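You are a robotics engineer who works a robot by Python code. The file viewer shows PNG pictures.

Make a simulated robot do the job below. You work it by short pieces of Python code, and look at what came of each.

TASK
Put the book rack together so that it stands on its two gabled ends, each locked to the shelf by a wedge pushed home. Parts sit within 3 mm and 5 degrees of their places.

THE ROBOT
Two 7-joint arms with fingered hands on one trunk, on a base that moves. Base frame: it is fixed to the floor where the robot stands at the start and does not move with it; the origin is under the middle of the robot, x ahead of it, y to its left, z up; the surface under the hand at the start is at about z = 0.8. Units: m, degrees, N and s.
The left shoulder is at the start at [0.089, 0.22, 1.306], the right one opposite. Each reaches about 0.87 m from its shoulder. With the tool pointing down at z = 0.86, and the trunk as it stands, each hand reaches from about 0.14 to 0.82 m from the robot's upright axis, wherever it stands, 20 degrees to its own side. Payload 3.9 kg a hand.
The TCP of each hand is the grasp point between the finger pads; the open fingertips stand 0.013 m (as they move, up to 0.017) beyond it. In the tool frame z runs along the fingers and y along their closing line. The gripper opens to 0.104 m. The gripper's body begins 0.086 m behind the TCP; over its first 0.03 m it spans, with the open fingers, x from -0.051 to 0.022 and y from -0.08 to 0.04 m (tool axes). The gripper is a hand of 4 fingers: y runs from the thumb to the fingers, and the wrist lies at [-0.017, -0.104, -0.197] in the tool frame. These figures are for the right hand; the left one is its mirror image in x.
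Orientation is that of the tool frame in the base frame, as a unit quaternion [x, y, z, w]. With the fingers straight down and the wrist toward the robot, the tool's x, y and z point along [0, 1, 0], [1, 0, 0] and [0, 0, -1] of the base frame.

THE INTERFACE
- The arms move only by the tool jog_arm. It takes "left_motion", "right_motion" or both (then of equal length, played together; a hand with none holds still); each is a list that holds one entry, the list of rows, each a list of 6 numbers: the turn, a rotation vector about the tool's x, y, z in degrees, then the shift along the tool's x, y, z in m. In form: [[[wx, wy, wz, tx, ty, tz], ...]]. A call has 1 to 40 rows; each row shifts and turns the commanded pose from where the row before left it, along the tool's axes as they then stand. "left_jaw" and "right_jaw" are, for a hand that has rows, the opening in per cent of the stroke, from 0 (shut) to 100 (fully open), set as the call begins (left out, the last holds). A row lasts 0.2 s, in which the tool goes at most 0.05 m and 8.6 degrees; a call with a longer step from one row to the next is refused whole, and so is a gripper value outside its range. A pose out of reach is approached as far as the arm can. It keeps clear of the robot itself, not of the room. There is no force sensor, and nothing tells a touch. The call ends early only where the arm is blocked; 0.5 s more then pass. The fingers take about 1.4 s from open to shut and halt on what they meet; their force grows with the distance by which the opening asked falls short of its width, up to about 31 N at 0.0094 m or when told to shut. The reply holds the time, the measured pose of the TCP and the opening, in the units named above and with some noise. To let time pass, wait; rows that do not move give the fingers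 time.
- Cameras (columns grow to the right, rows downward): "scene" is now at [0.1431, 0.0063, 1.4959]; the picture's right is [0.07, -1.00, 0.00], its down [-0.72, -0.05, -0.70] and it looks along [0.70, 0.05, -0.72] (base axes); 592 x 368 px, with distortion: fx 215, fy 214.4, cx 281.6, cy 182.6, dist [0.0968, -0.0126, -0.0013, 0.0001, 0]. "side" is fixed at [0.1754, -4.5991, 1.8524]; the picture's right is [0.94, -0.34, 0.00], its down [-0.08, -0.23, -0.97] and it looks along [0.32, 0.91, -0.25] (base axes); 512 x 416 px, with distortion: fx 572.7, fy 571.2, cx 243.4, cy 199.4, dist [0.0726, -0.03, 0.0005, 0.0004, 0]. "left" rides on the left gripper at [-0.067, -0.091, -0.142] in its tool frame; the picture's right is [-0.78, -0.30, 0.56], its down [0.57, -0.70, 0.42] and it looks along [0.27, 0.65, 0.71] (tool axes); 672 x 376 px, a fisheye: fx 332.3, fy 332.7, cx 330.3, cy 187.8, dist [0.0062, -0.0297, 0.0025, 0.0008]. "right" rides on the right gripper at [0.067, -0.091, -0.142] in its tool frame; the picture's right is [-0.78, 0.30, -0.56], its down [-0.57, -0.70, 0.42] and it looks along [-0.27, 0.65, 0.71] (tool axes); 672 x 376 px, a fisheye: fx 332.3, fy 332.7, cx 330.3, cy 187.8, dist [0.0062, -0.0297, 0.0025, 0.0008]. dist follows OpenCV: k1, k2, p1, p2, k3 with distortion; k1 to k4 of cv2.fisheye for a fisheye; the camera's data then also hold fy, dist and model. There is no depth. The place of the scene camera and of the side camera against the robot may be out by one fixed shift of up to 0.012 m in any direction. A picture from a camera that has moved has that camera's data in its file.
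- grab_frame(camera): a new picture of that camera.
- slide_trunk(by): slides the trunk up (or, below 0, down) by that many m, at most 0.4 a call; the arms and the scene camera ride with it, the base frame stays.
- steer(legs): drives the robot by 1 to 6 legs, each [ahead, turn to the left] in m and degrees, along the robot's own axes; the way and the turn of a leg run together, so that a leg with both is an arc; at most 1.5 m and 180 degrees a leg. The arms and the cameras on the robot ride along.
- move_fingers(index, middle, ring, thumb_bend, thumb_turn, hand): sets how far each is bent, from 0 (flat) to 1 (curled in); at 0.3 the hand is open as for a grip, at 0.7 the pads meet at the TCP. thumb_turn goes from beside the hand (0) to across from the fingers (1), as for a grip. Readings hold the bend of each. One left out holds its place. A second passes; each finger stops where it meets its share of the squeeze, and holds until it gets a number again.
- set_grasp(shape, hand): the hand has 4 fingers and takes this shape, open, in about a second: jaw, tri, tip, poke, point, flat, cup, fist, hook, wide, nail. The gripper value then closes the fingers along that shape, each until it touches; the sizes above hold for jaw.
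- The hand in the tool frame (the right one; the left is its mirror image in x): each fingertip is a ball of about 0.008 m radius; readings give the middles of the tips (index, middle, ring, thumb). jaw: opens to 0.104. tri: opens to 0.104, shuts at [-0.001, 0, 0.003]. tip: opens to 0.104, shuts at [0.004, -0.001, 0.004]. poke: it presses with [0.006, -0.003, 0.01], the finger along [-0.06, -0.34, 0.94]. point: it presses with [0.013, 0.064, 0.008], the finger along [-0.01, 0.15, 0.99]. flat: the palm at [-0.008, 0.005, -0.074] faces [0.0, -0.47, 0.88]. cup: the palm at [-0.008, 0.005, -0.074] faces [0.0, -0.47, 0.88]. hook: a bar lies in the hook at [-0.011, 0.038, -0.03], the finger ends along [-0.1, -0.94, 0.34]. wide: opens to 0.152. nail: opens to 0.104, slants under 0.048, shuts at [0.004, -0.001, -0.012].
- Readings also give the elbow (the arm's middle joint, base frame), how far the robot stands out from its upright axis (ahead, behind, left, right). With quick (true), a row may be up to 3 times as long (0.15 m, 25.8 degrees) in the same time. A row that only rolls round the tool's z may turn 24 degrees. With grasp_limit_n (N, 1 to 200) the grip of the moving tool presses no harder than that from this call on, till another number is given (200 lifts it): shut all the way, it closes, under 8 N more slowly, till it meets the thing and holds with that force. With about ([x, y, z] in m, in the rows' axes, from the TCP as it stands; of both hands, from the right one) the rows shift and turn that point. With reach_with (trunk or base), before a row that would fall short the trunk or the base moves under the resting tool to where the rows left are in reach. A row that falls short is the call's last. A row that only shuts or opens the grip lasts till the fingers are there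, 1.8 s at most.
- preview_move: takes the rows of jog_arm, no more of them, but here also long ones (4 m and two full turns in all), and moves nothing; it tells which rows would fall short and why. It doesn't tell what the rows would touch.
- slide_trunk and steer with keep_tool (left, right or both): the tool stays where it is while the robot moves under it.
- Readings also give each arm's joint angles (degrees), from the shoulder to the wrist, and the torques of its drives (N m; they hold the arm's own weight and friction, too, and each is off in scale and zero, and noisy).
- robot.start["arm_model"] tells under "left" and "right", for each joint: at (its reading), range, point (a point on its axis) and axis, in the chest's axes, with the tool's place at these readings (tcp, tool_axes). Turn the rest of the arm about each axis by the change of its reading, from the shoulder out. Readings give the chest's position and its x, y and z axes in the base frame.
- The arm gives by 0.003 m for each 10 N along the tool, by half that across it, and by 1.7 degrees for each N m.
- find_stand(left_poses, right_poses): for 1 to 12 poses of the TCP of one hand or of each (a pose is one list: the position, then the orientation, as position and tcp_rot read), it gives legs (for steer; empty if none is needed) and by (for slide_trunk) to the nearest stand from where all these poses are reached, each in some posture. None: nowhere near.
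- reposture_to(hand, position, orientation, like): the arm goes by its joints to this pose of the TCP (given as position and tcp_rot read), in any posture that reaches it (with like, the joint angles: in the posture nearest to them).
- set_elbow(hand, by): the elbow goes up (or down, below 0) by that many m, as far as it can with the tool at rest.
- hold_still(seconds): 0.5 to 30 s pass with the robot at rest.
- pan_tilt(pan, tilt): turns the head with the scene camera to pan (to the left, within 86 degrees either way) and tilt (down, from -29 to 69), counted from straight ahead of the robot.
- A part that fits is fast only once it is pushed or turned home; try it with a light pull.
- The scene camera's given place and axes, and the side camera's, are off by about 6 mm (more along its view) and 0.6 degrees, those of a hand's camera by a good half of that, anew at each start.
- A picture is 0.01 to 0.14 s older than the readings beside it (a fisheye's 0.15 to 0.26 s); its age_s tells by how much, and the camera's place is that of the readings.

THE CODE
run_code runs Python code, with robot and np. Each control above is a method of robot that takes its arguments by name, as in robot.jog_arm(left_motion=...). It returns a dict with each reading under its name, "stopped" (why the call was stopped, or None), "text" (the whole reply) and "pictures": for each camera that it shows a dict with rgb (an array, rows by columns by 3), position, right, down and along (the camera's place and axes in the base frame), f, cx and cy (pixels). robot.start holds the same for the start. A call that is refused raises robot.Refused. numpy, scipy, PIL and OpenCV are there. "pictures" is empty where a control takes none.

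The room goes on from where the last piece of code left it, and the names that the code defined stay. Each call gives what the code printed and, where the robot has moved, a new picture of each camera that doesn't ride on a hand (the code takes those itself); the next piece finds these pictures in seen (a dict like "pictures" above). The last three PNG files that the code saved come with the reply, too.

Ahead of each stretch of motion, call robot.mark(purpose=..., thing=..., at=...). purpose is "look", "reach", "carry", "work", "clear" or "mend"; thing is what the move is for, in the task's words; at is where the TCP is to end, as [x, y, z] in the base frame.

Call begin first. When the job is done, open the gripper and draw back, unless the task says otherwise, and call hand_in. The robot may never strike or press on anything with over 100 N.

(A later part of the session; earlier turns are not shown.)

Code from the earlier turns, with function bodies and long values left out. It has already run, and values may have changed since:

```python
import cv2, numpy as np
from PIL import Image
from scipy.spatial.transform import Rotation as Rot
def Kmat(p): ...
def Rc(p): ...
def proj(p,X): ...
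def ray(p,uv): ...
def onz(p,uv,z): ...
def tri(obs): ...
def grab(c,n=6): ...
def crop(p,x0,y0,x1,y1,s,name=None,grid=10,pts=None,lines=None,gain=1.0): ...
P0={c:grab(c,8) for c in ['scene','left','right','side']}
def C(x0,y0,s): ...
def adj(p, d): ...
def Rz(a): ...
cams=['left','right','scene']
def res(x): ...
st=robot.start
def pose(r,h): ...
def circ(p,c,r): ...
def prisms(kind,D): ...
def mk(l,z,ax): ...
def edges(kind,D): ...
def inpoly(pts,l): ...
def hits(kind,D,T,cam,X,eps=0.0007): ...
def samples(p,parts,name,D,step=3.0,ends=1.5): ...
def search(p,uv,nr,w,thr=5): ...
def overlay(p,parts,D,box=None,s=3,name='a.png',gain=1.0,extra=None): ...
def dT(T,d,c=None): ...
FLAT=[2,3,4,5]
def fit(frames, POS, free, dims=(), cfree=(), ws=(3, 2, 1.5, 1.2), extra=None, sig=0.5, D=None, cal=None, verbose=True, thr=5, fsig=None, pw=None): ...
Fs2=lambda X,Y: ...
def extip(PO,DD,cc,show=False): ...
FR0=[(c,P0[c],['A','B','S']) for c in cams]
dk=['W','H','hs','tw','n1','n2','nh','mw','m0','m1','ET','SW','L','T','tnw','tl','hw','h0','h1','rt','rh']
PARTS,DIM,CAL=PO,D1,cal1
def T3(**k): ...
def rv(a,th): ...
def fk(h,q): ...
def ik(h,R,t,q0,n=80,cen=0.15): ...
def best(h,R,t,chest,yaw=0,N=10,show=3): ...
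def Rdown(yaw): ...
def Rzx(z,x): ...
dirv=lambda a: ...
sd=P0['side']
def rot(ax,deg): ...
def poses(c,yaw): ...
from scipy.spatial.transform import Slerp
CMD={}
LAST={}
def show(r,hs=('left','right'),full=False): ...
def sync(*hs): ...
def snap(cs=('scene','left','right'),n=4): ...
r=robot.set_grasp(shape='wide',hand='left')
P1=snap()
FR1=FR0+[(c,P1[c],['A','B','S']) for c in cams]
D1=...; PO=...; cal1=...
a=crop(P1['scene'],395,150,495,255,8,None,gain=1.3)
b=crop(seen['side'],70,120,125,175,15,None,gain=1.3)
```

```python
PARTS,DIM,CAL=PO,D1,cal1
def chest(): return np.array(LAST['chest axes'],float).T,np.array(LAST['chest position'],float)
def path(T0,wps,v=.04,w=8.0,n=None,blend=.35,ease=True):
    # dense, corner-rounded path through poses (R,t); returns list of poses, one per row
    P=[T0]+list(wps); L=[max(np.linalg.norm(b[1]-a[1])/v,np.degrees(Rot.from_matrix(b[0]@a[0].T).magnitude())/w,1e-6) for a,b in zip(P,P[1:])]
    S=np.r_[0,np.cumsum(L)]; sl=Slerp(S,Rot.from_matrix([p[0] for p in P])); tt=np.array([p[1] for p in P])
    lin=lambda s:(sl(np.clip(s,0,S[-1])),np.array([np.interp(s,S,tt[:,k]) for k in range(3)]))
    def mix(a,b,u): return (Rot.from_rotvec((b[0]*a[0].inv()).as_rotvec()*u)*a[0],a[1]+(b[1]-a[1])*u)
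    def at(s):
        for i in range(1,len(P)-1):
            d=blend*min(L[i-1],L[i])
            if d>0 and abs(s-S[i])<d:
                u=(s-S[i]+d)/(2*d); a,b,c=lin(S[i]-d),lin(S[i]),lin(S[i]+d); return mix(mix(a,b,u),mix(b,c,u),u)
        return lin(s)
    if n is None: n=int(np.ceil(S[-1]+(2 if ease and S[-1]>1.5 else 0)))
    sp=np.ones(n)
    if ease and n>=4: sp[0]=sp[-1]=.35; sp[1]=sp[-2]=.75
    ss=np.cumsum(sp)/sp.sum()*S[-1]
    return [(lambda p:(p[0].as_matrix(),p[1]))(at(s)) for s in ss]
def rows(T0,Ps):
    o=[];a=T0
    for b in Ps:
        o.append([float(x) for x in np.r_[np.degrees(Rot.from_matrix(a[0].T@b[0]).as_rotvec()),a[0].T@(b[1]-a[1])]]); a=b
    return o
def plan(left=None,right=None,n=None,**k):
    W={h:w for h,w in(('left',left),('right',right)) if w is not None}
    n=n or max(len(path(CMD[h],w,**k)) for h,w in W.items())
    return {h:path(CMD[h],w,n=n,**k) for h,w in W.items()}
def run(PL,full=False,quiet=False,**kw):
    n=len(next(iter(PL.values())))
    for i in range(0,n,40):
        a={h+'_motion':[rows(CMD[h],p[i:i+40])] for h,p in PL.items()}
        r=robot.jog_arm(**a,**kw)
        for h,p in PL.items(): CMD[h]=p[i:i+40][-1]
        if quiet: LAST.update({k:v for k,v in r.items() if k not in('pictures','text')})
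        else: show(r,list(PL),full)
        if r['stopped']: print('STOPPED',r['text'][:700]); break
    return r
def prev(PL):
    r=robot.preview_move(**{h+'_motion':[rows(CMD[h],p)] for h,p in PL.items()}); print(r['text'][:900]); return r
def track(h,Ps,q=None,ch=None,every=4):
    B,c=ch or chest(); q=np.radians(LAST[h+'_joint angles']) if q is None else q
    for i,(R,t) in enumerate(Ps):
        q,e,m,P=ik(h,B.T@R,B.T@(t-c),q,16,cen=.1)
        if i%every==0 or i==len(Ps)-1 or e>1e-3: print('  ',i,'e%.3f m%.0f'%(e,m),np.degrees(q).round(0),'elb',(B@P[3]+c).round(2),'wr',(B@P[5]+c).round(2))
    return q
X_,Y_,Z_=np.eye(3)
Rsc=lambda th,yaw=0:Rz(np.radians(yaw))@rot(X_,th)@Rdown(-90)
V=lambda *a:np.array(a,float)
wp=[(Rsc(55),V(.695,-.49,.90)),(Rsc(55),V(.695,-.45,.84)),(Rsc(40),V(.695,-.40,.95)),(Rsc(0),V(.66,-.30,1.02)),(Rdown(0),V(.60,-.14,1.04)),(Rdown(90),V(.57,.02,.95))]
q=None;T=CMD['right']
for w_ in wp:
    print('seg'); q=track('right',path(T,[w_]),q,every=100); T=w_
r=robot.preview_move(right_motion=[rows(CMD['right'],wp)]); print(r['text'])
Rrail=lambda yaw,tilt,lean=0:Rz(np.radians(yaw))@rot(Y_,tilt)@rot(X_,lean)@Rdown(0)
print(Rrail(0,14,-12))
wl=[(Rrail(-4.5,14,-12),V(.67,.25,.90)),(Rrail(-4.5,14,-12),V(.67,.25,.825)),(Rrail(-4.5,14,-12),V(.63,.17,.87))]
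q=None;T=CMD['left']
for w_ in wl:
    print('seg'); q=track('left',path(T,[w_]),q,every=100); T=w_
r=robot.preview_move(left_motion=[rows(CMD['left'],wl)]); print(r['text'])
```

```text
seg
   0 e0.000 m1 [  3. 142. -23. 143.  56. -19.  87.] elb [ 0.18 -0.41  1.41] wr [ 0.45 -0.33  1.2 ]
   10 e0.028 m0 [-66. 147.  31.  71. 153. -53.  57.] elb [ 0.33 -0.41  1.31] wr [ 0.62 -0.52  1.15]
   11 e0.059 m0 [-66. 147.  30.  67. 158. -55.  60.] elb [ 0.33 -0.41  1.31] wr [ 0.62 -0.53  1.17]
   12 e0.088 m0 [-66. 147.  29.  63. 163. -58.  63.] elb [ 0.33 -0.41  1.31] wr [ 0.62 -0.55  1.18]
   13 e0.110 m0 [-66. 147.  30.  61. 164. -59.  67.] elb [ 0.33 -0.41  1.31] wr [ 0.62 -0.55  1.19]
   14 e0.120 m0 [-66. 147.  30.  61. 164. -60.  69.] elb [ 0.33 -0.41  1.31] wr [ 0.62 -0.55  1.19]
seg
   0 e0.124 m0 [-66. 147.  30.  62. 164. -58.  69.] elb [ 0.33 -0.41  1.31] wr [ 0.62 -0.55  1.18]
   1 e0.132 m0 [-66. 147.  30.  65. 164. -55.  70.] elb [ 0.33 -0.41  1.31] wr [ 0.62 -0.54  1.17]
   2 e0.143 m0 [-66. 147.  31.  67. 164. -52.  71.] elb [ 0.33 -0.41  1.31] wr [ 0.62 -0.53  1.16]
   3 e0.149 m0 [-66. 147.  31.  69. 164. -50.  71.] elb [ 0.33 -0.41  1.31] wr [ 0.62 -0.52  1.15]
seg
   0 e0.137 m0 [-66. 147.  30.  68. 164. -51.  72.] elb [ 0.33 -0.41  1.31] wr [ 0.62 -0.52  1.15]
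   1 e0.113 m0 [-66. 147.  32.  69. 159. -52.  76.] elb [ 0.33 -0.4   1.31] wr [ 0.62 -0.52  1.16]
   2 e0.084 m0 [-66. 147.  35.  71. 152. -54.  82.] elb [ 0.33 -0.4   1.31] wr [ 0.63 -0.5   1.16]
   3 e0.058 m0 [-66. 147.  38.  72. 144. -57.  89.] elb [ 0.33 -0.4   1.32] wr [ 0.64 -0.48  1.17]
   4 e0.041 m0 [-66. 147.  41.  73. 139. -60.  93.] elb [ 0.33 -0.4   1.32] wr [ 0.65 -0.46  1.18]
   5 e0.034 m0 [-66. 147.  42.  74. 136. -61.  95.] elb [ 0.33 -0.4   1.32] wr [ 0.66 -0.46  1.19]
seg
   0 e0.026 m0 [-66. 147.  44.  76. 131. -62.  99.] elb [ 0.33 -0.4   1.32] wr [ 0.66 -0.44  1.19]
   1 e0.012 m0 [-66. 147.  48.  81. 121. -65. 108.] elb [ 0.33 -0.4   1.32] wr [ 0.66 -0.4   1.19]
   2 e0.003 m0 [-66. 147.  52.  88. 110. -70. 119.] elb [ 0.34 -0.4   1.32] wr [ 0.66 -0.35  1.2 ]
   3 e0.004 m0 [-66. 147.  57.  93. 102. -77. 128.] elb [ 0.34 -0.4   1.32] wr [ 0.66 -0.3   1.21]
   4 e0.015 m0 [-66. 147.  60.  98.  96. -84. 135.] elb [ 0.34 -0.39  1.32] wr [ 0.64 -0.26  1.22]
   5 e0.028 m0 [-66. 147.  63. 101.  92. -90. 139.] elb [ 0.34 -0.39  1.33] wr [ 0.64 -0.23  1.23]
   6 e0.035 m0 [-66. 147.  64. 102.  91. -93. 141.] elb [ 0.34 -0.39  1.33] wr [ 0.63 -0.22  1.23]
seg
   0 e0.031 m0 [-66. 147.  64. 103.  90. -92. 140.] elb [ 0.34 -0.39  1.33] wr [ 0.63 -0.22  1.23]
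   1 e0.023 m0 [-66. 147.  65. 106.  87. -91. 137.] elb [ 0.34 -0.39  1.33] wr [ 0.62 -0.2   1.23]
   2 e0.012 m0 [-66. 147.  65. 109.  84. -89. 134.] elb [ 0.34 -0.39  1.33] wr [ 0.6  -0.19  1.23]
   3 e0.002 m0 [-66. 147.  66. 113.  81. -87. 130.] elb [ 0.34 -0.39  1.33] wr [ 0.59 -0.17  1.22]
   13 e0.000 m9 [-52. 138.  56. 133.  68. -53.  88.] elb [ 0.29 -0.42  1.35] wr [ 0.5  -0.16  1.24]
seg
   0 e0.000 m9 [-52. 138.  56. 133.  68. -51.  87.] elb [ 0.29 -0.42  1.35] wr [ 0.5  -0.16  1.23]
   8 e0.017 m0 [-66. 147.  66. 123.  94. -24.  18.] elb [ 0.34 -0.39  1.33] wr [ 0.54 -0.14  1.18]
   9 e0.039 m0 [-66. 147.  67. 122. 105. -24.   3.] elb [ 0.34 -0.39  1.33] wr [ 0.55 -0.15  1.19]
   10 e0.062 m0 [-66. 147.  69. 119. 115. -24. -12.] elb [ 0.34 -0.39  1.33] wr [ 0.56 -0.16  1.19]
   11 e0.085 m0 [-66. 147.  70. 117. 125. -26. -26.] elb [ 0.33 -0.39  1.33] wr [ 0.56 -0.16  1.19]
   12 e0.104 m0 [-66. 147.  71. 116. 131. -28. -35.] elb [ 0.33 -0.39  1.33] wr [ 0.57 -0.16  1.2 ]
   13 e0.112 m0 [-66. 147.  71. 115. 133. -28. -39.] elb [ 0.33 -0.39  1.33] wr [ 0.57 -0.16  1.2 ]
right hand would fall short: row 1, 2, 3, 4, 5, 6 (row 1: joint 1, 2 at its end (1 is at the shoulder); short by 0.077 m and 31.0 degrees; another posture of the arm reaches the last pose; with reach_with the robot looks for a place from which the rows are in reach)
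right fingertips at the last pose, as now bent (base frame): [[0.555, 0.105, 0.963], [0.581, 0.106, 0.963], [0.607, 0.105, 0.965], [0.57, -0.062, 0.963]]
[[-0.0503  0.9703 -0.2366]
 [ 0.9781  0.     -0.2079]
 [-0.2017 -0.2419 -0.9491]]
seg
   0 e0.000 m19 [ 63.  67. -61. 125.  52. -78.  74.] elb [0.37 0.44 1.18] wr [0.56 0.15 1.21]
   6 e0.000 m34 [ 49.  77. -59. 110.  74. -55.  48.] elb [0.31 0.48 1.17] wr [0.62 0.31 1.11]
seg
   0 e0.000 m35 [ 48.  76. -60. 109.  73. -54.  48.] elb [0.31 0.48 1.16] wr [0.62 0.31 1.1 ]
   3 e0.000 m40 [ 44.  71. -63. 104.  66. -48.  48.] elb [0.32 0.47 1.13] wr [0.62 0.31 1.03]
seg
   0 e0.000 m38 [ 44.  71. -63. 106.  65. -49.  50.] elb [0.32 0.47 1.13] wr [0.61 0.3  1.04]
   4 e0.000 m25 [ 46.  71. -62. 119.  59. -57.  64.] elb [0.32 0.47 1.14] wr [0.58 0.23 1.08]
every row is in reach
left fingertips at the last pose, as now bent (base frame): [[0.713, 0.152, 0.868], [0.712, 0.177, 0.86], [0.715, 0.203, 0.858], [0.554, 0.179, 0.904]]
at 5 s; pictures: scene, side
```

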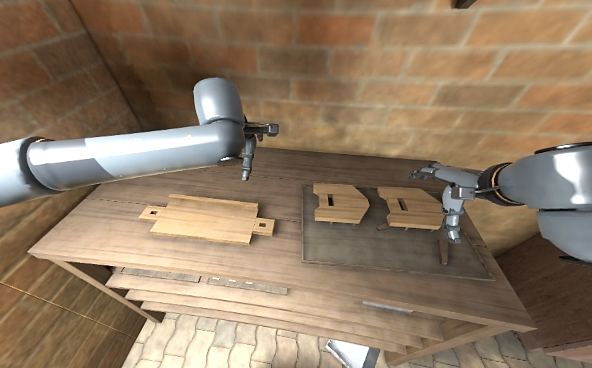

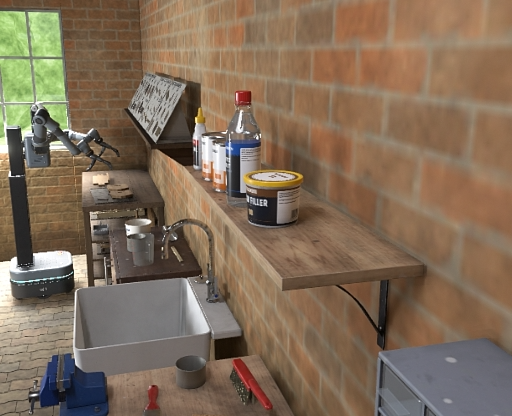

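```python
B_,c_=chest()
pre=(Rsc(55),V(.695,-.475,.93))
wp=[(Rsc(55),V(.695,-.45,.84)),(Rsc(40),V(.695,-.40,.95)),(Rsc(0),V(.66,-.30,1.02)),(Rdown(0),V(.60,-.14,1.04)),(Rdown(90),V(.57,.02,.95))]
o=best('right',*pre,c_,N=16,show=8)
def trk(h,T,wps,q,ch=None):
    B,c=ch or chest(); out=[]
    for w_ in wps:
        mm=999;ee=0
        for R,t in path(T,[w_]):
            q,e,m,P=ik(h,B.T@R,B.T@(t-c),q,16,cen=.1); mm=min(mm,m);ee=max(ee,e)
        T=w_; print('      e%.3f m%.0f'%(ee,mm),np.degrees(q).round(0),'elb',(B@P[3]+c).round(2),'wr',(B@P[5]+c).round(2))
    return q
for m,q,P in o[:4]:
    print(np.degrees(q).round(0)); trk('right',pre,wp,q)
    q0=np.radians(LAST['right_joint angles'])
    print('   joint-line',[ (fk('right',q0+(q-q0)*u)[1]+c_).round(2) for u in (.2,.4,.6,.8)])
```

```text
m30 [  75.   69. -115.   32.  -30.   81. -124.] elb [ 0.37 -0.44  1.2 ] wr [ 0.68 -0.58  1.13]
   m30 [ 63.  72. -66.  53. 112. -85.  82.] elb [ 0.35 -0.45  1.19] wr [ 0.68 -0.58  1.13]
   m25 [  60.   66.  -65.   27.  -68.   90. -120.] elb [ 0.37 -0.44  1.16] wr [ 0.68 -0.58  1.13]
   m16 [ 78.  30. 104.  27. -68. -99.  48.] elb [ 0.45 -0.32  1.17] wr [ 0.68 -0.58  1.13]
   m16 [  85.   29.  122.   54.   90.   94. -156.] elb [ 0.46 -0.31  1.19] wr [ 0.68 -0.58  1.13]
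[  75.   69. -115.   32.  -30.   81. -124.]
      e0.000 m28 [  65.   63. -108.   30.  -31.   74. -125.] elb [ 0.38 -0.43  1.15] wr [ 0.68 -0.55  1.04]
      e0.000 m33 [  87.   78. -108.   62.  -60.   72.  -96.] elb [ 0.35 -0.45  1.26] wr [ 0.68 -0.45  1.17]
      e0.000 m20 [ 109.   66. -112.   87.  -93.   95.  -55.] elb [ 0.38 -0.39  1.33] wr [ 0.64 -0.2   1.22]
      e0.000 m21 [ 110.   82. -100.  120. -104.   60. -113.] elb [ 0.32 -0.44  1.33] wr [ 0.5  -0.16  1.24]
      e0.155 m0 [ 143.   31. -147.  109. -108.  -18. -138.] elb [ 0.37 -0.2   1.44] wr [ 0.52 -0.1   1.15]
   joint-line [array([ 0.64, -0.42,  1.07]), array([ 0.68, -0.52,  1.06]), array([ 0.71, -0.54,  1.  ]), array([ 0.72, -0.5 ,  0.94])]
[ 63.  72. -66.  53. 112. -85.  82.]
      e0.000 m31 [ 57.  65. -68.  51. 112. -76.  81.] elb [ 0.36 -0.44  1.15] wr [ 0.68 -0.55  1.04]
      e0.000 m35 [ 68.  80. -73.  84. 100. -80. 108.] elb [ 0.33 -0.47  1.22] wr [ 0.68 -0.45  1.17]
      e0.000 m12 [  99.   70. -100.  109.   83. -102.  145.] elb [ 0.38 -0.41  1.3 ] wr [ 0.64 -0.2   1.22]
      e0.000 m3 [ 106.   84. -104.  141.   60.  -63.   88.] elb [ 0.32 -0.45  1.32] wr [ 0.5  -0.16  1.24]
      e0.000 m3 [ 96.  57. -96. 117. 113. -35. -25.] elb [ 0.42 -0.37  1.28] wr [ 0.59 -0.08  1.15]
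   joint-line [array([ 0.63, -0.46,  1.07]), array([ 0.65, -0.57,  1.06]), array([ 0.65, -0.61,  1.  ]), array([ 0.67, -0.56,  0.94])]
[  60.   66.  -65.   27.  -68.   90. -120.]
      e0.000 m23 [  54.   60.  -68.   25.  -64.   81. -121.] elb [ 0.37 -0.43  1.12] wr [ 0.68 -0.55  1.04]
      e0.000 m29 [ 67.  77. -74.  61. -78.  82. -93.] elb [ 0.34 -0.46  1.21] wr [ 0.68 -0.45  1.17]
      e0.000 m13 [  99.   68.  -97.   87. -101.  102.  -56.] elb [ 0.38 -0.4   1.3 ] wr [ 0.64 -0.2   1.22]
      e0.000 m15 [ 106.   82.  -96.  121. -104.   61. -113.] elb [ 0.32 -0.44  1.32] wr [ 0.5  -0.16  1.24]
      e0.155 m0 [ 143.   31. -147.  109. -108.  -18. -138.] elb [ 0.37 -0.2   1.44] wr [ 0.52 -0.1   1.15]
   joint-line [array([ 0.66, -0.38,  1.11]), array([ 0.72, -0.46,  1.16]), array([ 0.75, -0.5 ,  1.12]), array([ 0.75, -0.49,  1.02])]
[ 78.  30. 104.  27. -68. -99.  48.]
      e0.000 m17 [ 71.  26. 105.  25. -65. -90.  49.] elb [ 0.44 -0.32  1.13] wr [ 0.68 -0.55  1.04]
      e0.000 m22 [ 87.   2. 101.  61. -79. -93.  43.] elb [ 0.47 -0.18  1.17] wr [ 0.68 -0.45  1.17]
      e0.019 m0 [ 128.  -23.  147.   89. -142.  -58.   75.] elb [ 0.37 -0.01  1.28] wr [ 0.65 -0.21  1.23]
      e0.120 m0 [155. -23. 147. 117. -78. -59. -55.] elb [0.29 0.01 1.36] wr [ 0.5  -0.25  1.29]
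      e0.149 m0 [ 136.  -23.  147.   92.  -69.  -94. -118.] elb [ 0.35 -0.    1.31] wr [ 0.62 -0.19  1.22]
   joint-line [array([ 0.69, -0.29,  1.41]), array([ 0.46, -0.52,  1.73]), array([ 0.28, -0.86,  1.52]), array([ 0.47, -0.85,  1.09])]
at 5 s; pictures: none, as the robot has not moved
```

```python
robot.mark(purpose='reach',thing='right gabled end',at=[.695,-.475,.92])
r=robot.set_grasp(shape='jaw',hand='right')
r=robot.move_fingers(index=.58,middle=.58,ring=.58,thumb_bend=.3,thumb_turn=1,hand='right'); show(r,['right'],True)
pre=(Rsc(50),V(.695,-.485,.91))
r=robot.reposture_to(hand='right',position=pre[1].tolist(),orientation=Rot.from_matrix(pre[0]).as_quat().tolist(),like=[62,72,-66,55,112,-84,82]); CMD['right']=pre; show(r,['right'],True)
print(r['chest position'])
robot.mark(purpose='reach',thing='shelf',at=[.671,.26,.90])
r=robot.set_grasp(shape='jaw',hand='left'); show(r,['left'])
run(plan(left=[(Rrail(-4.5,14,-12),V(.671,.26,.89))]),full=True,left_jaw=45)
P2=snap(('scene','left','right','side'))
Image.fromarray(P2['left']['rgb']).resize((1344,752),Image.BICUBIC).save('a.png')
Image.fromarray(P2['right']['rgb']).resize((1344,752),Image.BICUBIC).save('b.png')
crop(P2['scene'],370,120,520,240,9,'c.png',gain=1.3)
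```

```text
t 7.6 stopped None
right [ 0.5488 -0.3043  1.0011] w 0.0755  dev mm [0.  0.1 0. ] deg [0. 0. 0.] 
   q [1.9, 146.4, -24.4, 143.8, 45.8, -14.6, 96.0] elb [0.1807, -0.3927, 1.4183] bend [0.52, 0.57, 0.57, 0.34, 0.97]
   tips [[0.0086, 0.0306, 0.0057], [-0.011, 0.0255, 0.0037], [-0.032, 0.0253, 0.0012], [0.0003, -0.0605, 0.0015]] 
   tau [6.84, 6.23, 4.53, -3.91, -0.26, -0.04, 0.09]
t 10.6 stopped None
right [ 0.6936 -0.4851  0.9092] w 0.0702  dev mm [-1.4 -0.1 -0.8] deg [-0.2  -0.11 -0.3 ] 
   q [59.9, 71.9, -64.3, 56.3, 106.0, -82.8, 84.7] elb [0.3476, -0.4544, 1.1776] bend [0.57, 0.57, 0.57, 0.35, 0.97]
   tips [[0.0089, 0.0237, 0.0046], [-0.011, 0.0255, 0.0037], [-0.032, 0.0253, 0.0012], [0.0003, -0.0605, 0.0015]] 
   tau [15.05, 10.71, 7.52, -0.35, -0.65, 0.11, 0.06]
[0.0905, -0.0013, 1.1813]
t 11.5 stopped None
left [0.6634 0.1164 1.0218] w 0.1019  dev mm [ 0.1 -0.1 -0.2] deg [ 0.08  0.08 -0.  ] 
   q [64.2, 65.0, -59.9, 124.6, 51.5, -80.6, 74.4] elb [0.379, 0.4317, 1.1772] bend [0.29, 0.29, 0.27, 0.32, 0.98]
t 13.6 stopped None
left [0.6722 0.2611 0.8906] w 0.0466  dev mm [1.2 1.1 0.6] deg [0.01 0.1  0.14] 
   q [45.6, 75.6, -56.7, 107.9, 72.8, -54.8, 45.5] elb [0.3123, 0.4746, 1.1628] bend [0.52, 0.52, 0.52, 0.51, 1.0]
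   tips [[-0.0104, 0.031, 0.0043], [0.0112, 0.0318, 0.0038], [0.0323, 0.0314, -0.0003], [0.0, -0.0316, 0.0028]] 
   tau [13.51, 8.6, 8.53, 1.58, -0.96, 0.38, -0.29]
at 14 s; pictures: scene, side, a.png, b.png, c.png
```

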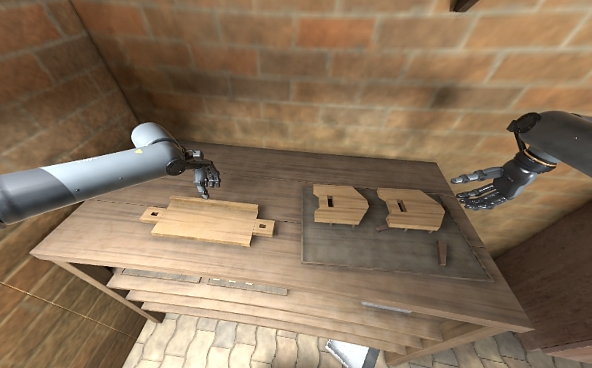

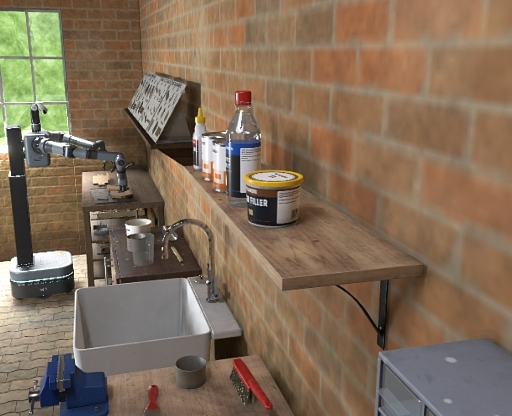

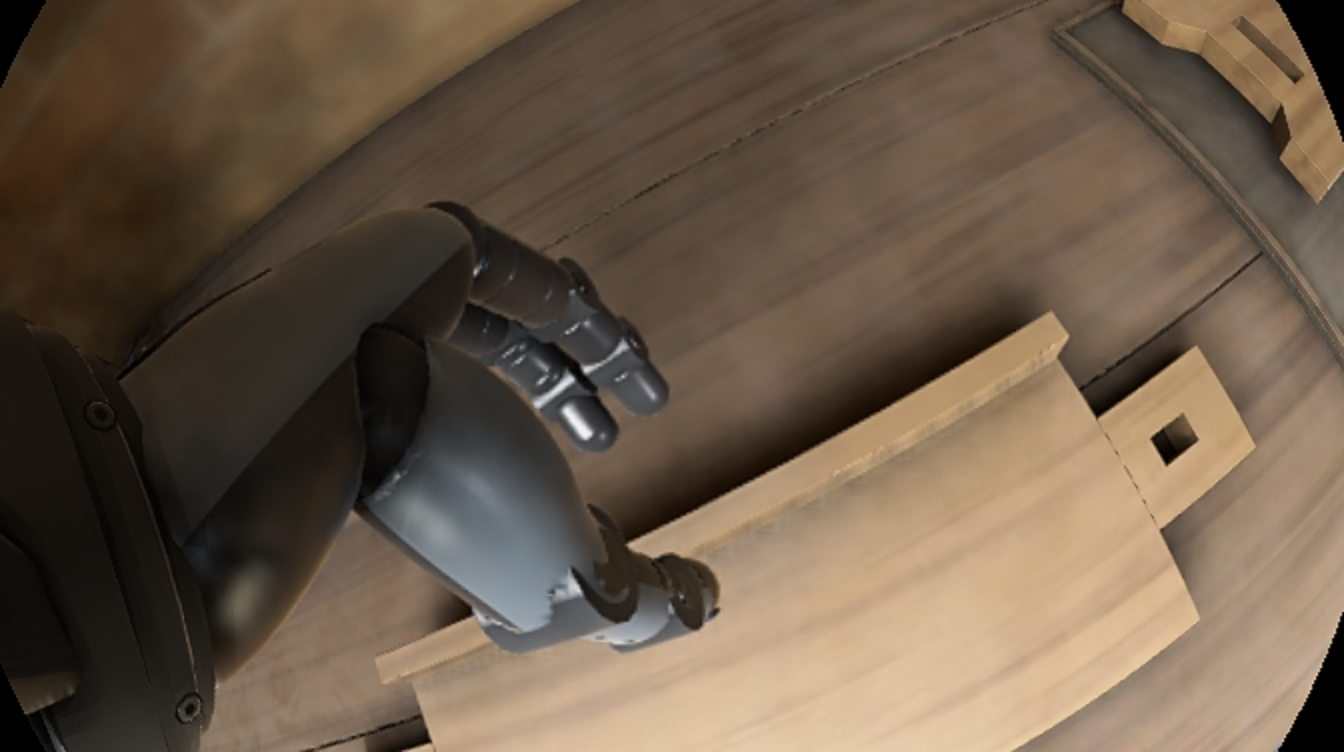

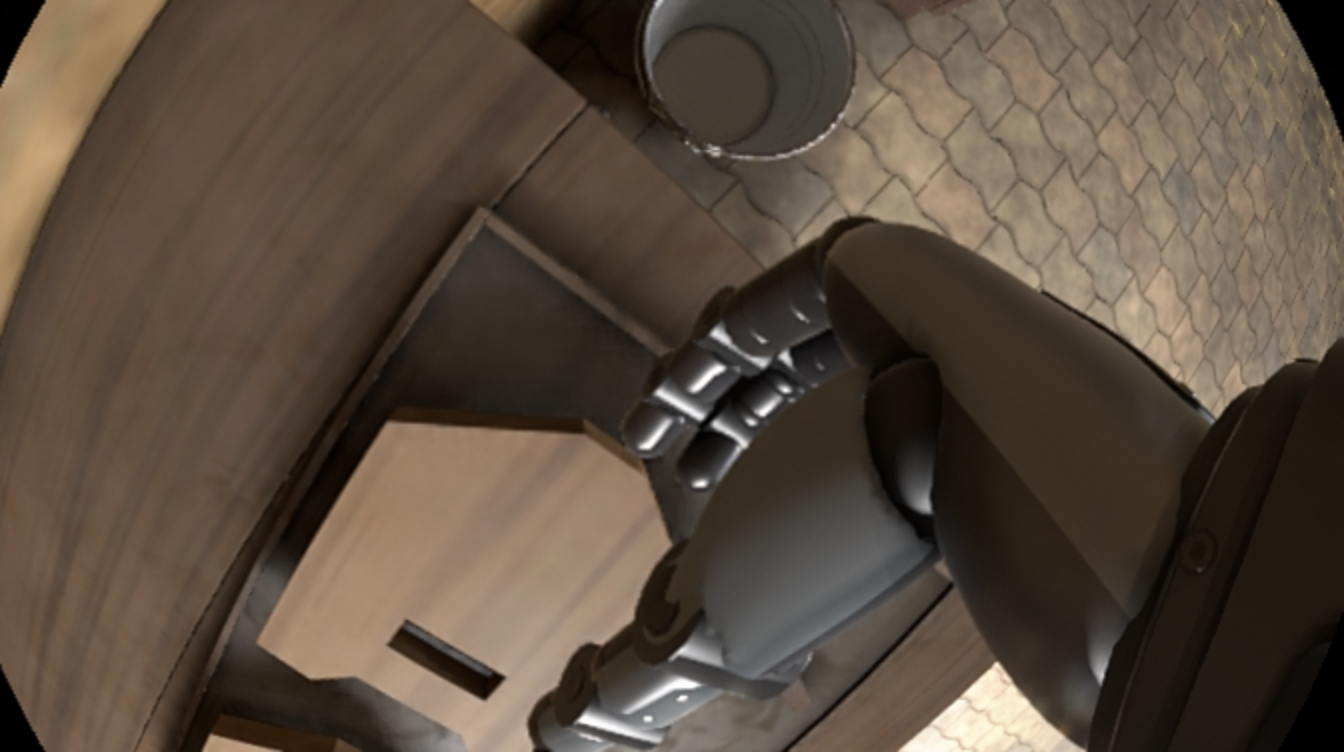

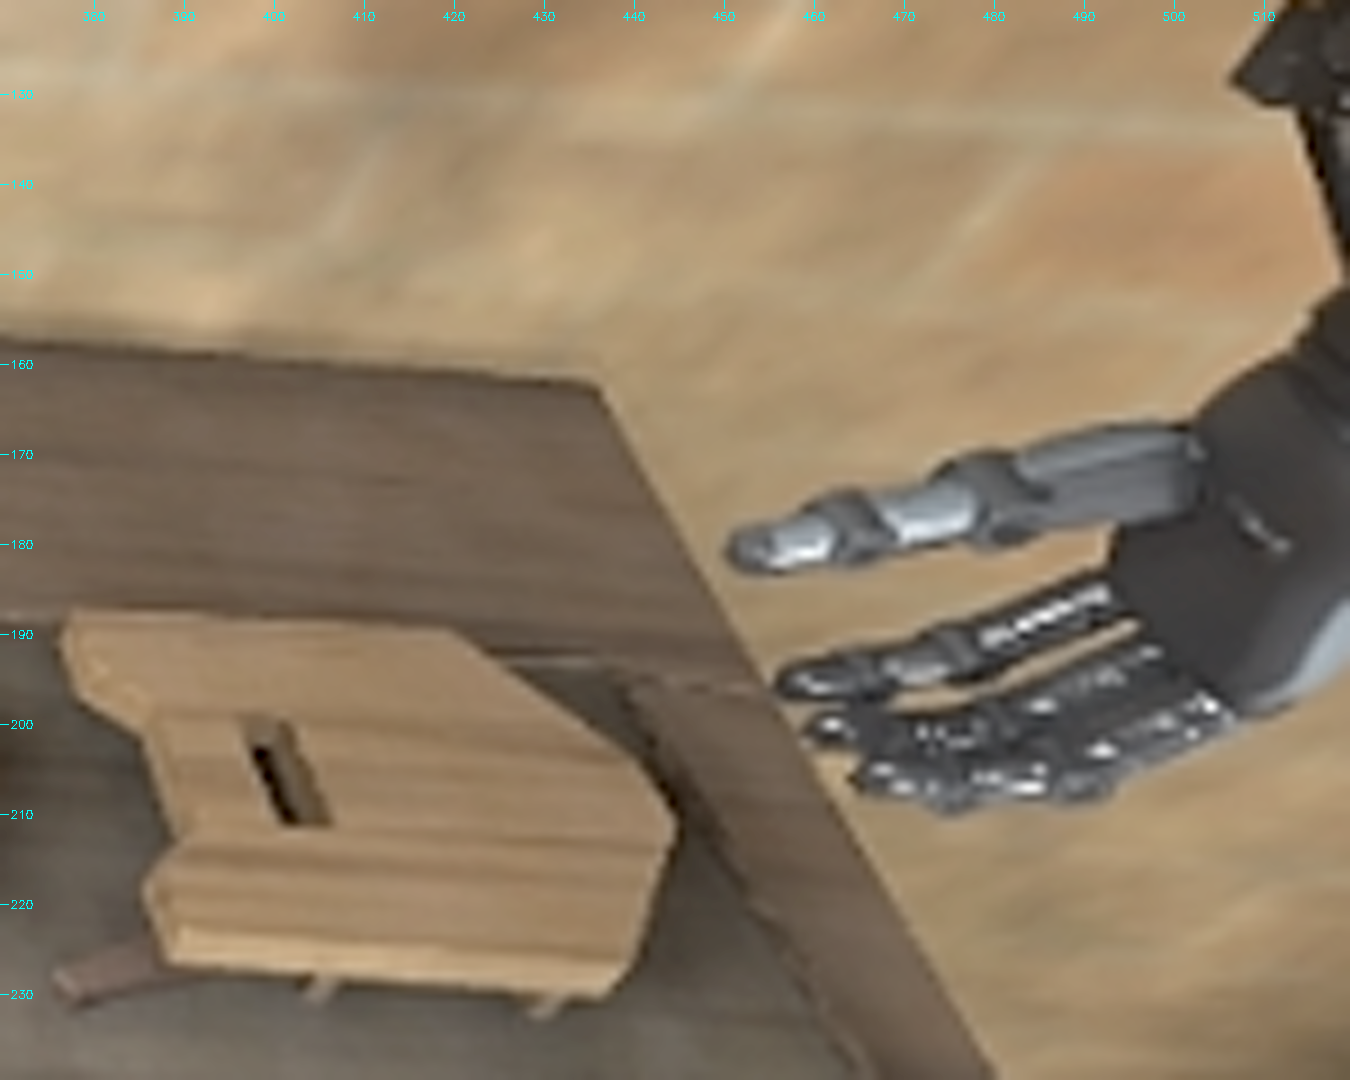

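```python
FR2=FR1+[(c,P2[c],['A','B','S']) for c in cams]
FS=np.r_[[.0007]*3,[.0006]*3]
PO,D1,cal1=fit(FR2,PARTS,{'A':FLAT,'B':FLAT,'S':FLAT},dims=dk,cfree=cams,extra=extip,ws=(5,3,1.5,1.2),fsig=FS)
PARTS,DIM,CAL=PO,D1,cal1
def tipsW(S_,h): t,R=pose(S_,h); return np.array(S_[h+'_fingertips'])@R.T+t
def tipc(q,S_,h,r=.008): return [circ(q,c,r) for c in tipsW(S_,h)]
q=adj(P2['right'],CAL['right']); overlay(q,PARTS,DIM,box=(100,80,440,376),s=4,name='a.png',gain=1.4,extra=tipc(q,P2['st'],'right'))
q=adj(P2['left'],CAL['left']); overlay(q,PARTS,DIM,box=(230,100,640,376),s=4,name='b.png',gain=1.2,extra=tipc(q,P2['st'],'left'))
q=adj(P2['scene'],CAL['scene']); overlay(q,PARTS,DIM,box=(420,150,530,230),s=12,name='c.png',gain=1.6,extra=tipc(q,P2['st'],'right'))
```

```text
res [(0, 'A', 209, 0.11), (0, 'B', 148, 0.13), (0, 'S', 222, 0.17), (1, 'A', 183, 0.13), (1, 'B', 181, 0.21), (1, 'S', 158, 0.24), (2, 'A', 74, 0.17), (2, 'B', 75, 0.07), (2, 'S', 180, 0.12), (3, 'A', 280, 0.13), (3, 'B', 48, 0.1), (3, 'S', 183, 0.14), (4, 'A', 261, 0.11), (4, 'B', 196, 0.18), (4, 'S', 83, 0.16), (5, 'A', 94, 0.13), (5, 'B', 97, 0.09), (5, 'S', 230, 0.14), (6, 'A', 143, 0.23), (6, 'S', 227, 0.11), (7, 'A', 3, 0.32), (7, 'B', 95, 0.16), (8, 'A', 93, 0.15), (8, 'B', 99, 0.08), (8, 'S', 227, 0.13)]
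A [ 0.6976 -0.072   0.8308] rot [90.    0.   -0.36] sd [0.12 0.79 0.68 0.94]
B [ 0.6961 -0.2952  0.8312] rot [90.   0.  -0.3] sd [0.14 0.68 0.57 0.96]
S [0.6114 0.2663 0.7998] rot [ 0.    0.   -4.32] sd [0.1  1.14 1.1  1.06]
{'W': (np.float64(149.4), np.float64(0.3)), 'H': (np.float64(174.4), np.float64(0.4)), 'hs': (np.float64(134.7), np.float64(0.3)), 'tw': (np.float64(13.9), np.float64(0.6)), 'n1': (np.float64(44.4), np.float64(0.3)), 'n2': (np.float64(28.4), np.float64(0.4)), 'nh': (np.float64(17.9), np.float64(0.2)), 'mw': (np.float64(50.6), np.float64(0.4)), 'm0': (np.float64(44.7), np.float64(0.2)), 'm1': (np.float64(63.2), np.float64(0.2)), 'ET': (np.float64(17.9), np.float64(0.2)), 'SW': (np.float64(130.6), np.float64(0.4)), 'L': (np.float64(299.8), np.float64(0.8)), 'T': (np.float64(17.3), np.float64(0.5)), 'tnw': (np.float64(50.0), np.float64(0.2)), 'tl': (np.float64(60.3), np.float64(0.2)), 'hw': (np.float64(12.8), np.float64(0.3)), 'h0': (np.float64(16.3), np.float64(0.3)), 'h1': (np.float64(35.6), np.float64(0.3)), 'rt': (np.float64(12.3), np.float64(0.2)), 'rh': (np.float64(20.8), np.float64(0.4))}
left [-0.13  0.11  0.03] [3.7 3.6 0.8] sd [0.1  0.12 0.09 1.04 0.9  1.26]
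right [ 0.41 -0.09 -0.41] [ 0.6 -3.3  7.5] sd [0.11 0.1  0.09 0.82 0.87 1.09]
scene [ 0.19  0.25 -0.08] [-1.2  3.1 -9.5] sd [0.17 0.14 0.08 1.88 2.07 1.42]
at 14 s; pictures: a.png, b.png, c.png
```

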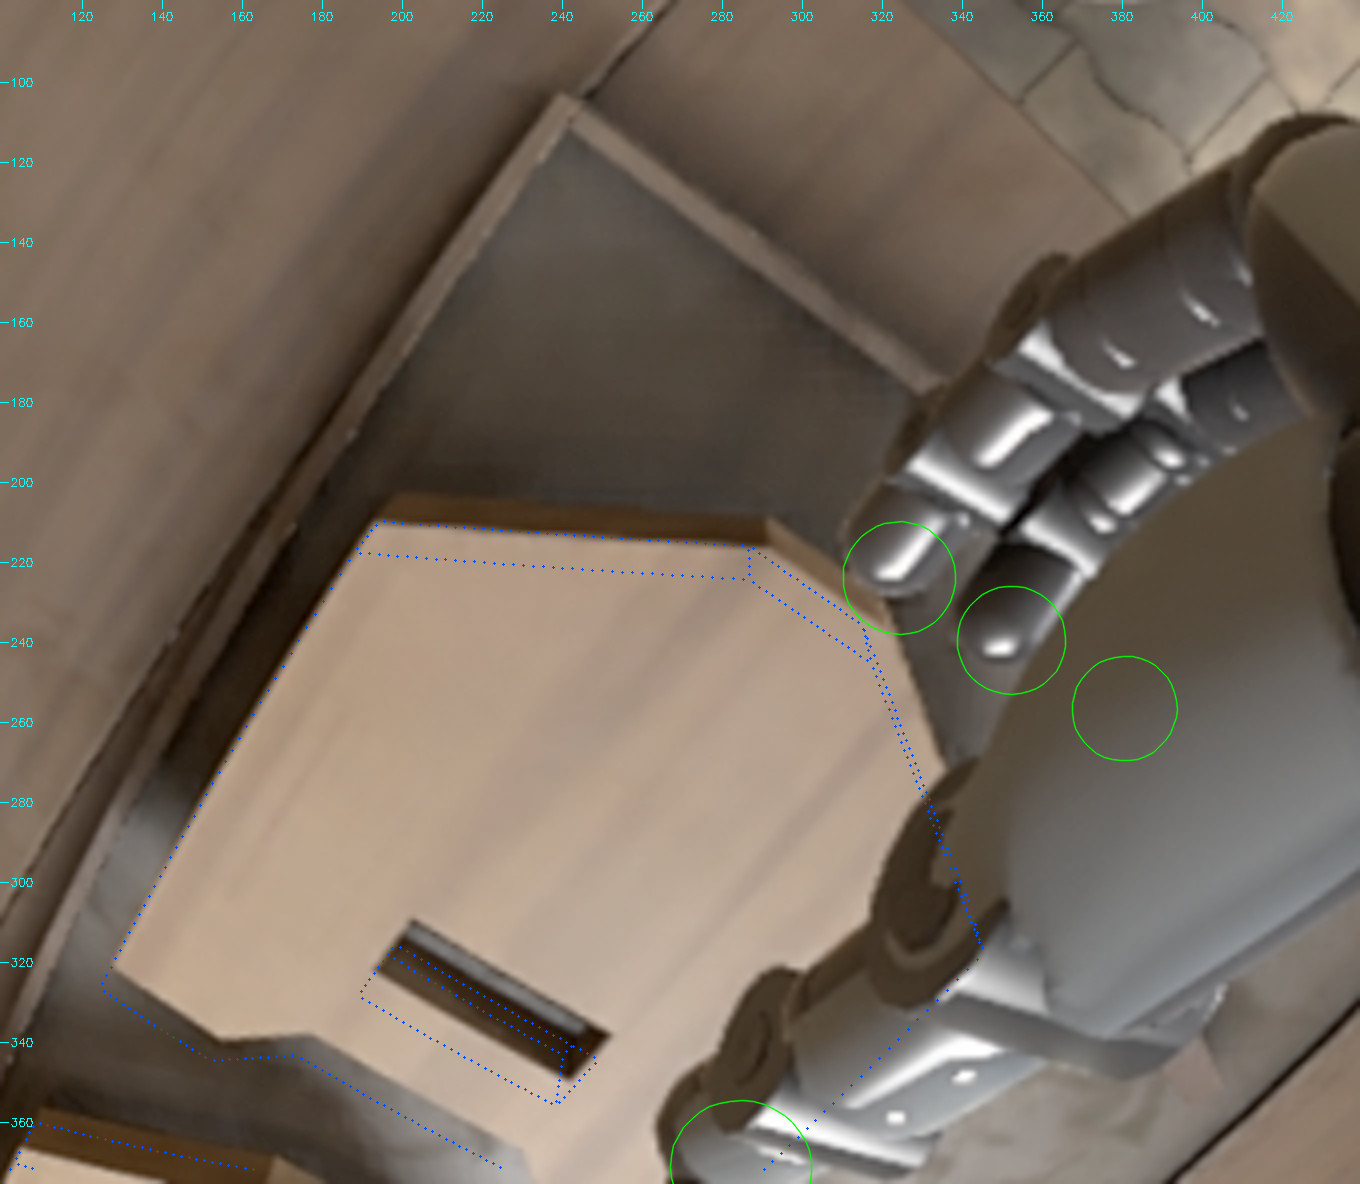

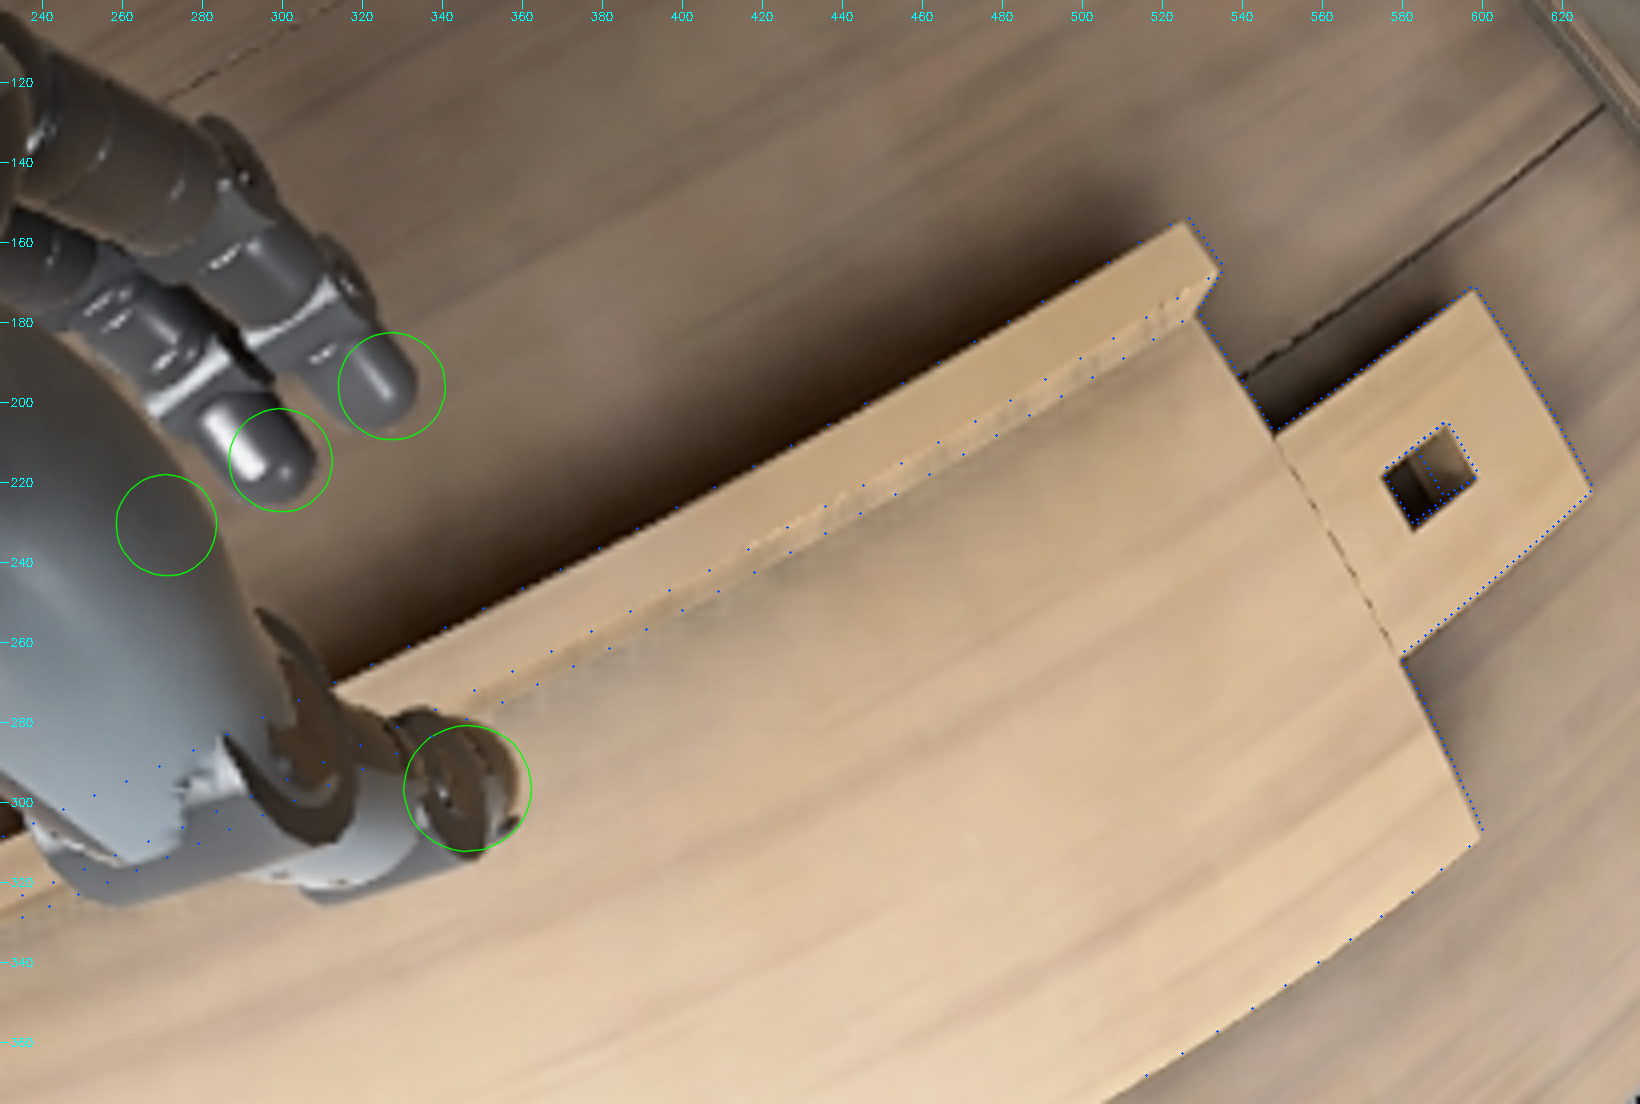

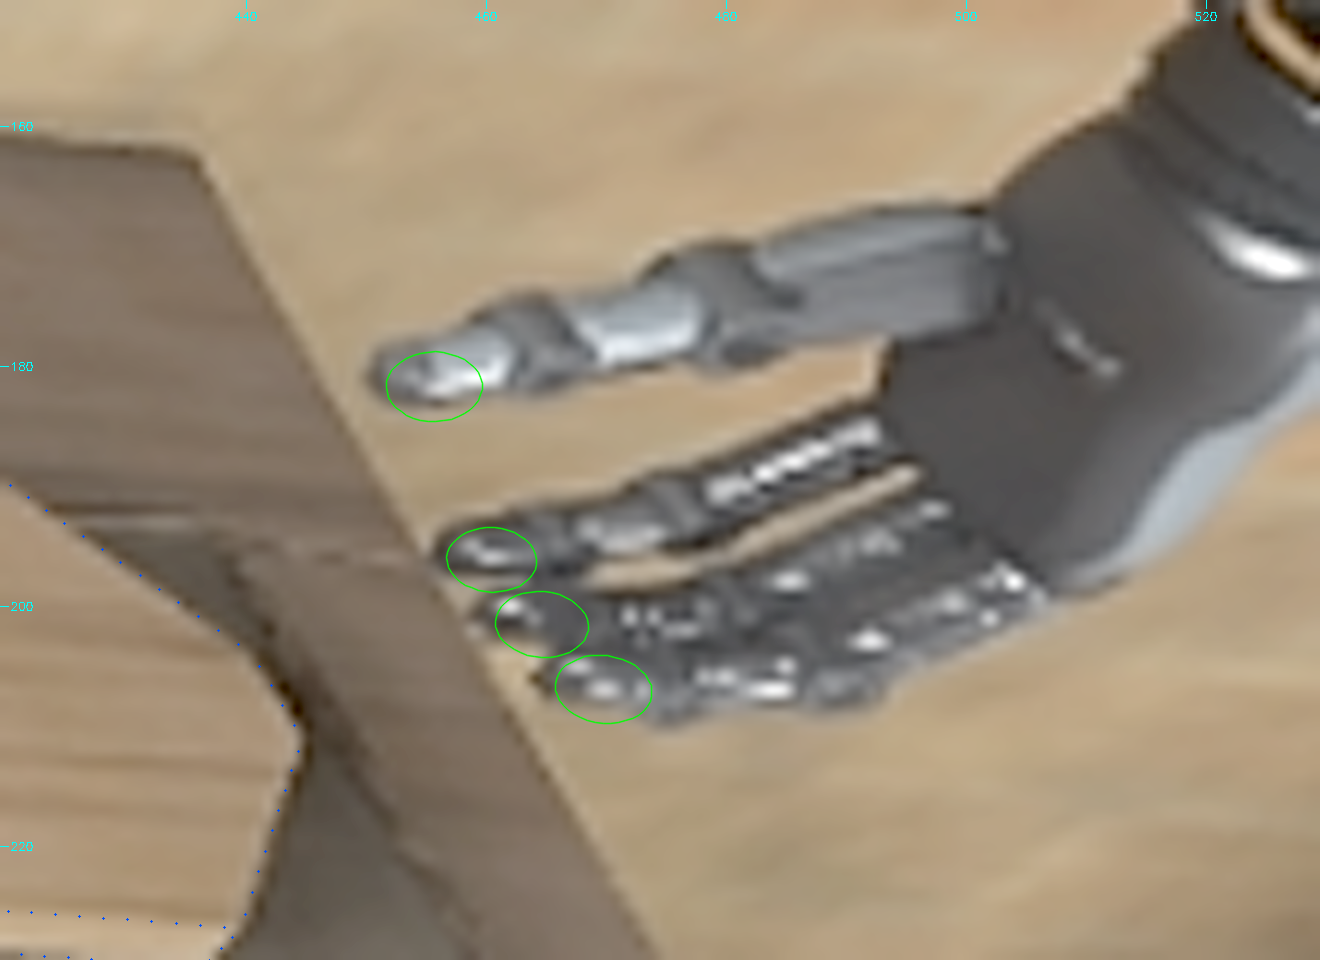

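```python
Fc=C(100,80,4)
def endpt(D,name,face=1):
    W=D['W']/2;m=D['mw']/2;y=face*D['ET']/2
    return V(*{'foot+':(W,y,0),'foot-':(-W,y,0),'sh+':(W,y,D['hs']),'sh-':(-W,y,D['hs']),'top+':(D['tw'],y,D['H']),'top-':(-D['tw'],y,D['H']),
      'mh+':(m,y,D['m1']),'mh-':(-m,y,D['m1']),'ml+':(m,y,D['m0']),'ml-':(-m,y,D['m0'])}[name])
pp={'sh+':Fc(380,521),'top+':Fc(768,545),'foot+':Fc(112,968),'mh+':Fc(413,918),'mh-':Fc(611,1035),'ml+':Fc(376,968),'ml-':Fc(572,1081)}
def ex2(PO,DD,cc,w=.5):
    R,t=PO['B'][1]; q=adj(P2['right'],cc['right'])
    return np.r_[np.concatenate([(proj(q,R@endpt(DD,k)+t)[0]-uv)/w for k,uv in pp.items()]),extip(PO,DD,cc)]
FRx=[f for i,f in enumerate(FR2) if i!=7]
PO,D1,cal1=fit(FRx,PARTS,{'A':FLAT,'B':FLAT,'S':FLAT},dims=dk,cfree=cams,extra=ex2,ws=(2,1.5),fsig=FS,verbose=False)
print(ex2(PO,D1,cal1,1)[:14])
PO,D1,cal1=fit(FR2,PO,{'A':FLAT,'B':FLAT,'S':FLAT},dims=dk,cfree=cams,extra=extip,ws=(2,1.5,1.2),fsig=FS,D=D1,cal=cal1)
extip(PO,D1,cal1,True)
PARTS,DIM,CAL=PO,D1,cal1
q=adj(P2['right'],CAL['right']); overlay(q,PARTS,DIM,box=(100,80,440,376),s=4,name='a.png',gain=1.4,extra=tipc(q,P2['st'],'right'))
crop(P2['left'],515,0,672,190,7,'b.png',gain=1.3)
crop(P1['right'],100,130,310,300,7,'c.png',gain=1.3)
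```

```text
[-0.5881  0.1708  0.1198  0.5409  0.1772 -0.6505 -0.0585 -0.0104  0.6898 -0.3607 -0.401   0.4549 -0.2862 -0.0822]
res [(0, 'A', 209, 0.11), (0, 'B', 146, 0.13), (0, 'S', 221, 0.17), (1, 'A', 182, 0.13), (1, 'B', 179, 0.23), (1, 'S', 156, 0.26), (2, 'A', 74, 0.19), (2, 'B', 75, 0.09), (2, 'S', 180, 0.13), (3, 'A', 279, 0.11), (3, 'B', 48, 0.1), (3, 'S', 181, 0.13), (4, 'A', 259, 0.12), (4, 'B', 195, 0.21), (4, 'S', 83, 0.16), (5, 'A', 94, 0.15), (5, 'B', 97, 0.1), (5, 'S', 231, 0.13), (6, 'A', 140, 0.2), (6, 'S', 227, 0.11), (7, 'A', 34, 0.1), (7, 'B', 265, 0.18), (8, 'A', 91, 0.15), (8, 'B', 99, 0.1), (8, 'S', 227, 0.13)]
A [ 0.6977 -0.0729  0.8283] rot [90.    0.   -0.51] sd [0.12 0.77 0.67 0.92]
B [ 0.6957 -0.2974  0.8283] rot [90.    0.   -0.53] sd [0.13 0.66 0.56 0.94]
S [0.6121 0.2669 0.7973] rot [ 0.    0.   -4.49] sd [0.1  1.12 1.09 1.03]
{'W': (np.float64(150.2), np.float64(0.3)), 'H': (np.float64(175.3), np.float64(0.4)), 'hs': (np.float64(135.3), np.float64(0.3)), 'tw': (np.float64(14.3), np.float64(0.3)), 'n1': (np.float64(44.5), np.float64(0.3)), 'n2': (np.float64(28.5), np.float64(0.4)), 'nh': (np.float64(18.0), np.float64(0.2)), 'mw': (np.float64(50.7), np.float64(0.3)), 'm0': (np.float64(44.9), np.float64(0.2)), 'm1': (np.float64(63.6), np.float64(0.2)), 'ET': (np.float64(17.9), np.float64(0.2)), 'SW': (np.float64(131.1), np.float64(0.4)), 'L': (np.float64(300.9), np.float64(0.8)), 'T': (np.float64(17.4), np.float64(0.5)), 'tnw': (np.float64(50.2), np.float64(0.2)), 'tl': (np.float64(60.6), np.float64(0.2)), 'hw': (np.float64(12.9), np.float64(0.3)), 'h0': (np.float64(16.3), np.float64(0.3)), 'h1': (np.float64(35.7), np.float64(0.3)), 'rt': (np.float64(12.3), np.float64(0.2)), 'rh': (np.float64(20.9), np.float64(0.4))}
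left [-0.09  0.22  0.16] [3.6 3.9 1.8] sd [0.1  0.11 0.09 1.03 0.88 1.23]
right [ 0.28 -0.01 -0.29] [-0.1 -1.5  7.1] sd [0.1  0.1  0.08 0.79 0.8  1.07]
scene [0.04 0.44 0.04] [ -3.3   2.1 -10.4] sd [0.17 0.14 0.08 1.85 2.08 1.42]
left left 0 [ 0.6869 -0.524 ]
left left 1 [-0.2241 -0.6642]
right right 0 [ 1.2786 -3.141 ]
right right 1 [ 1.2276 -2.2817]
scene left 0 [-0.1185  0.6061]
scene left 3 [0.1856 0.8626]
scene right 0 [-0.1304 -0.0376]
scene right 2 [-0.6615  0.7191]
scene right 3 [-0.8854 -2.0114]
at 14 s; pictures: a.png, b.png, c.png
```

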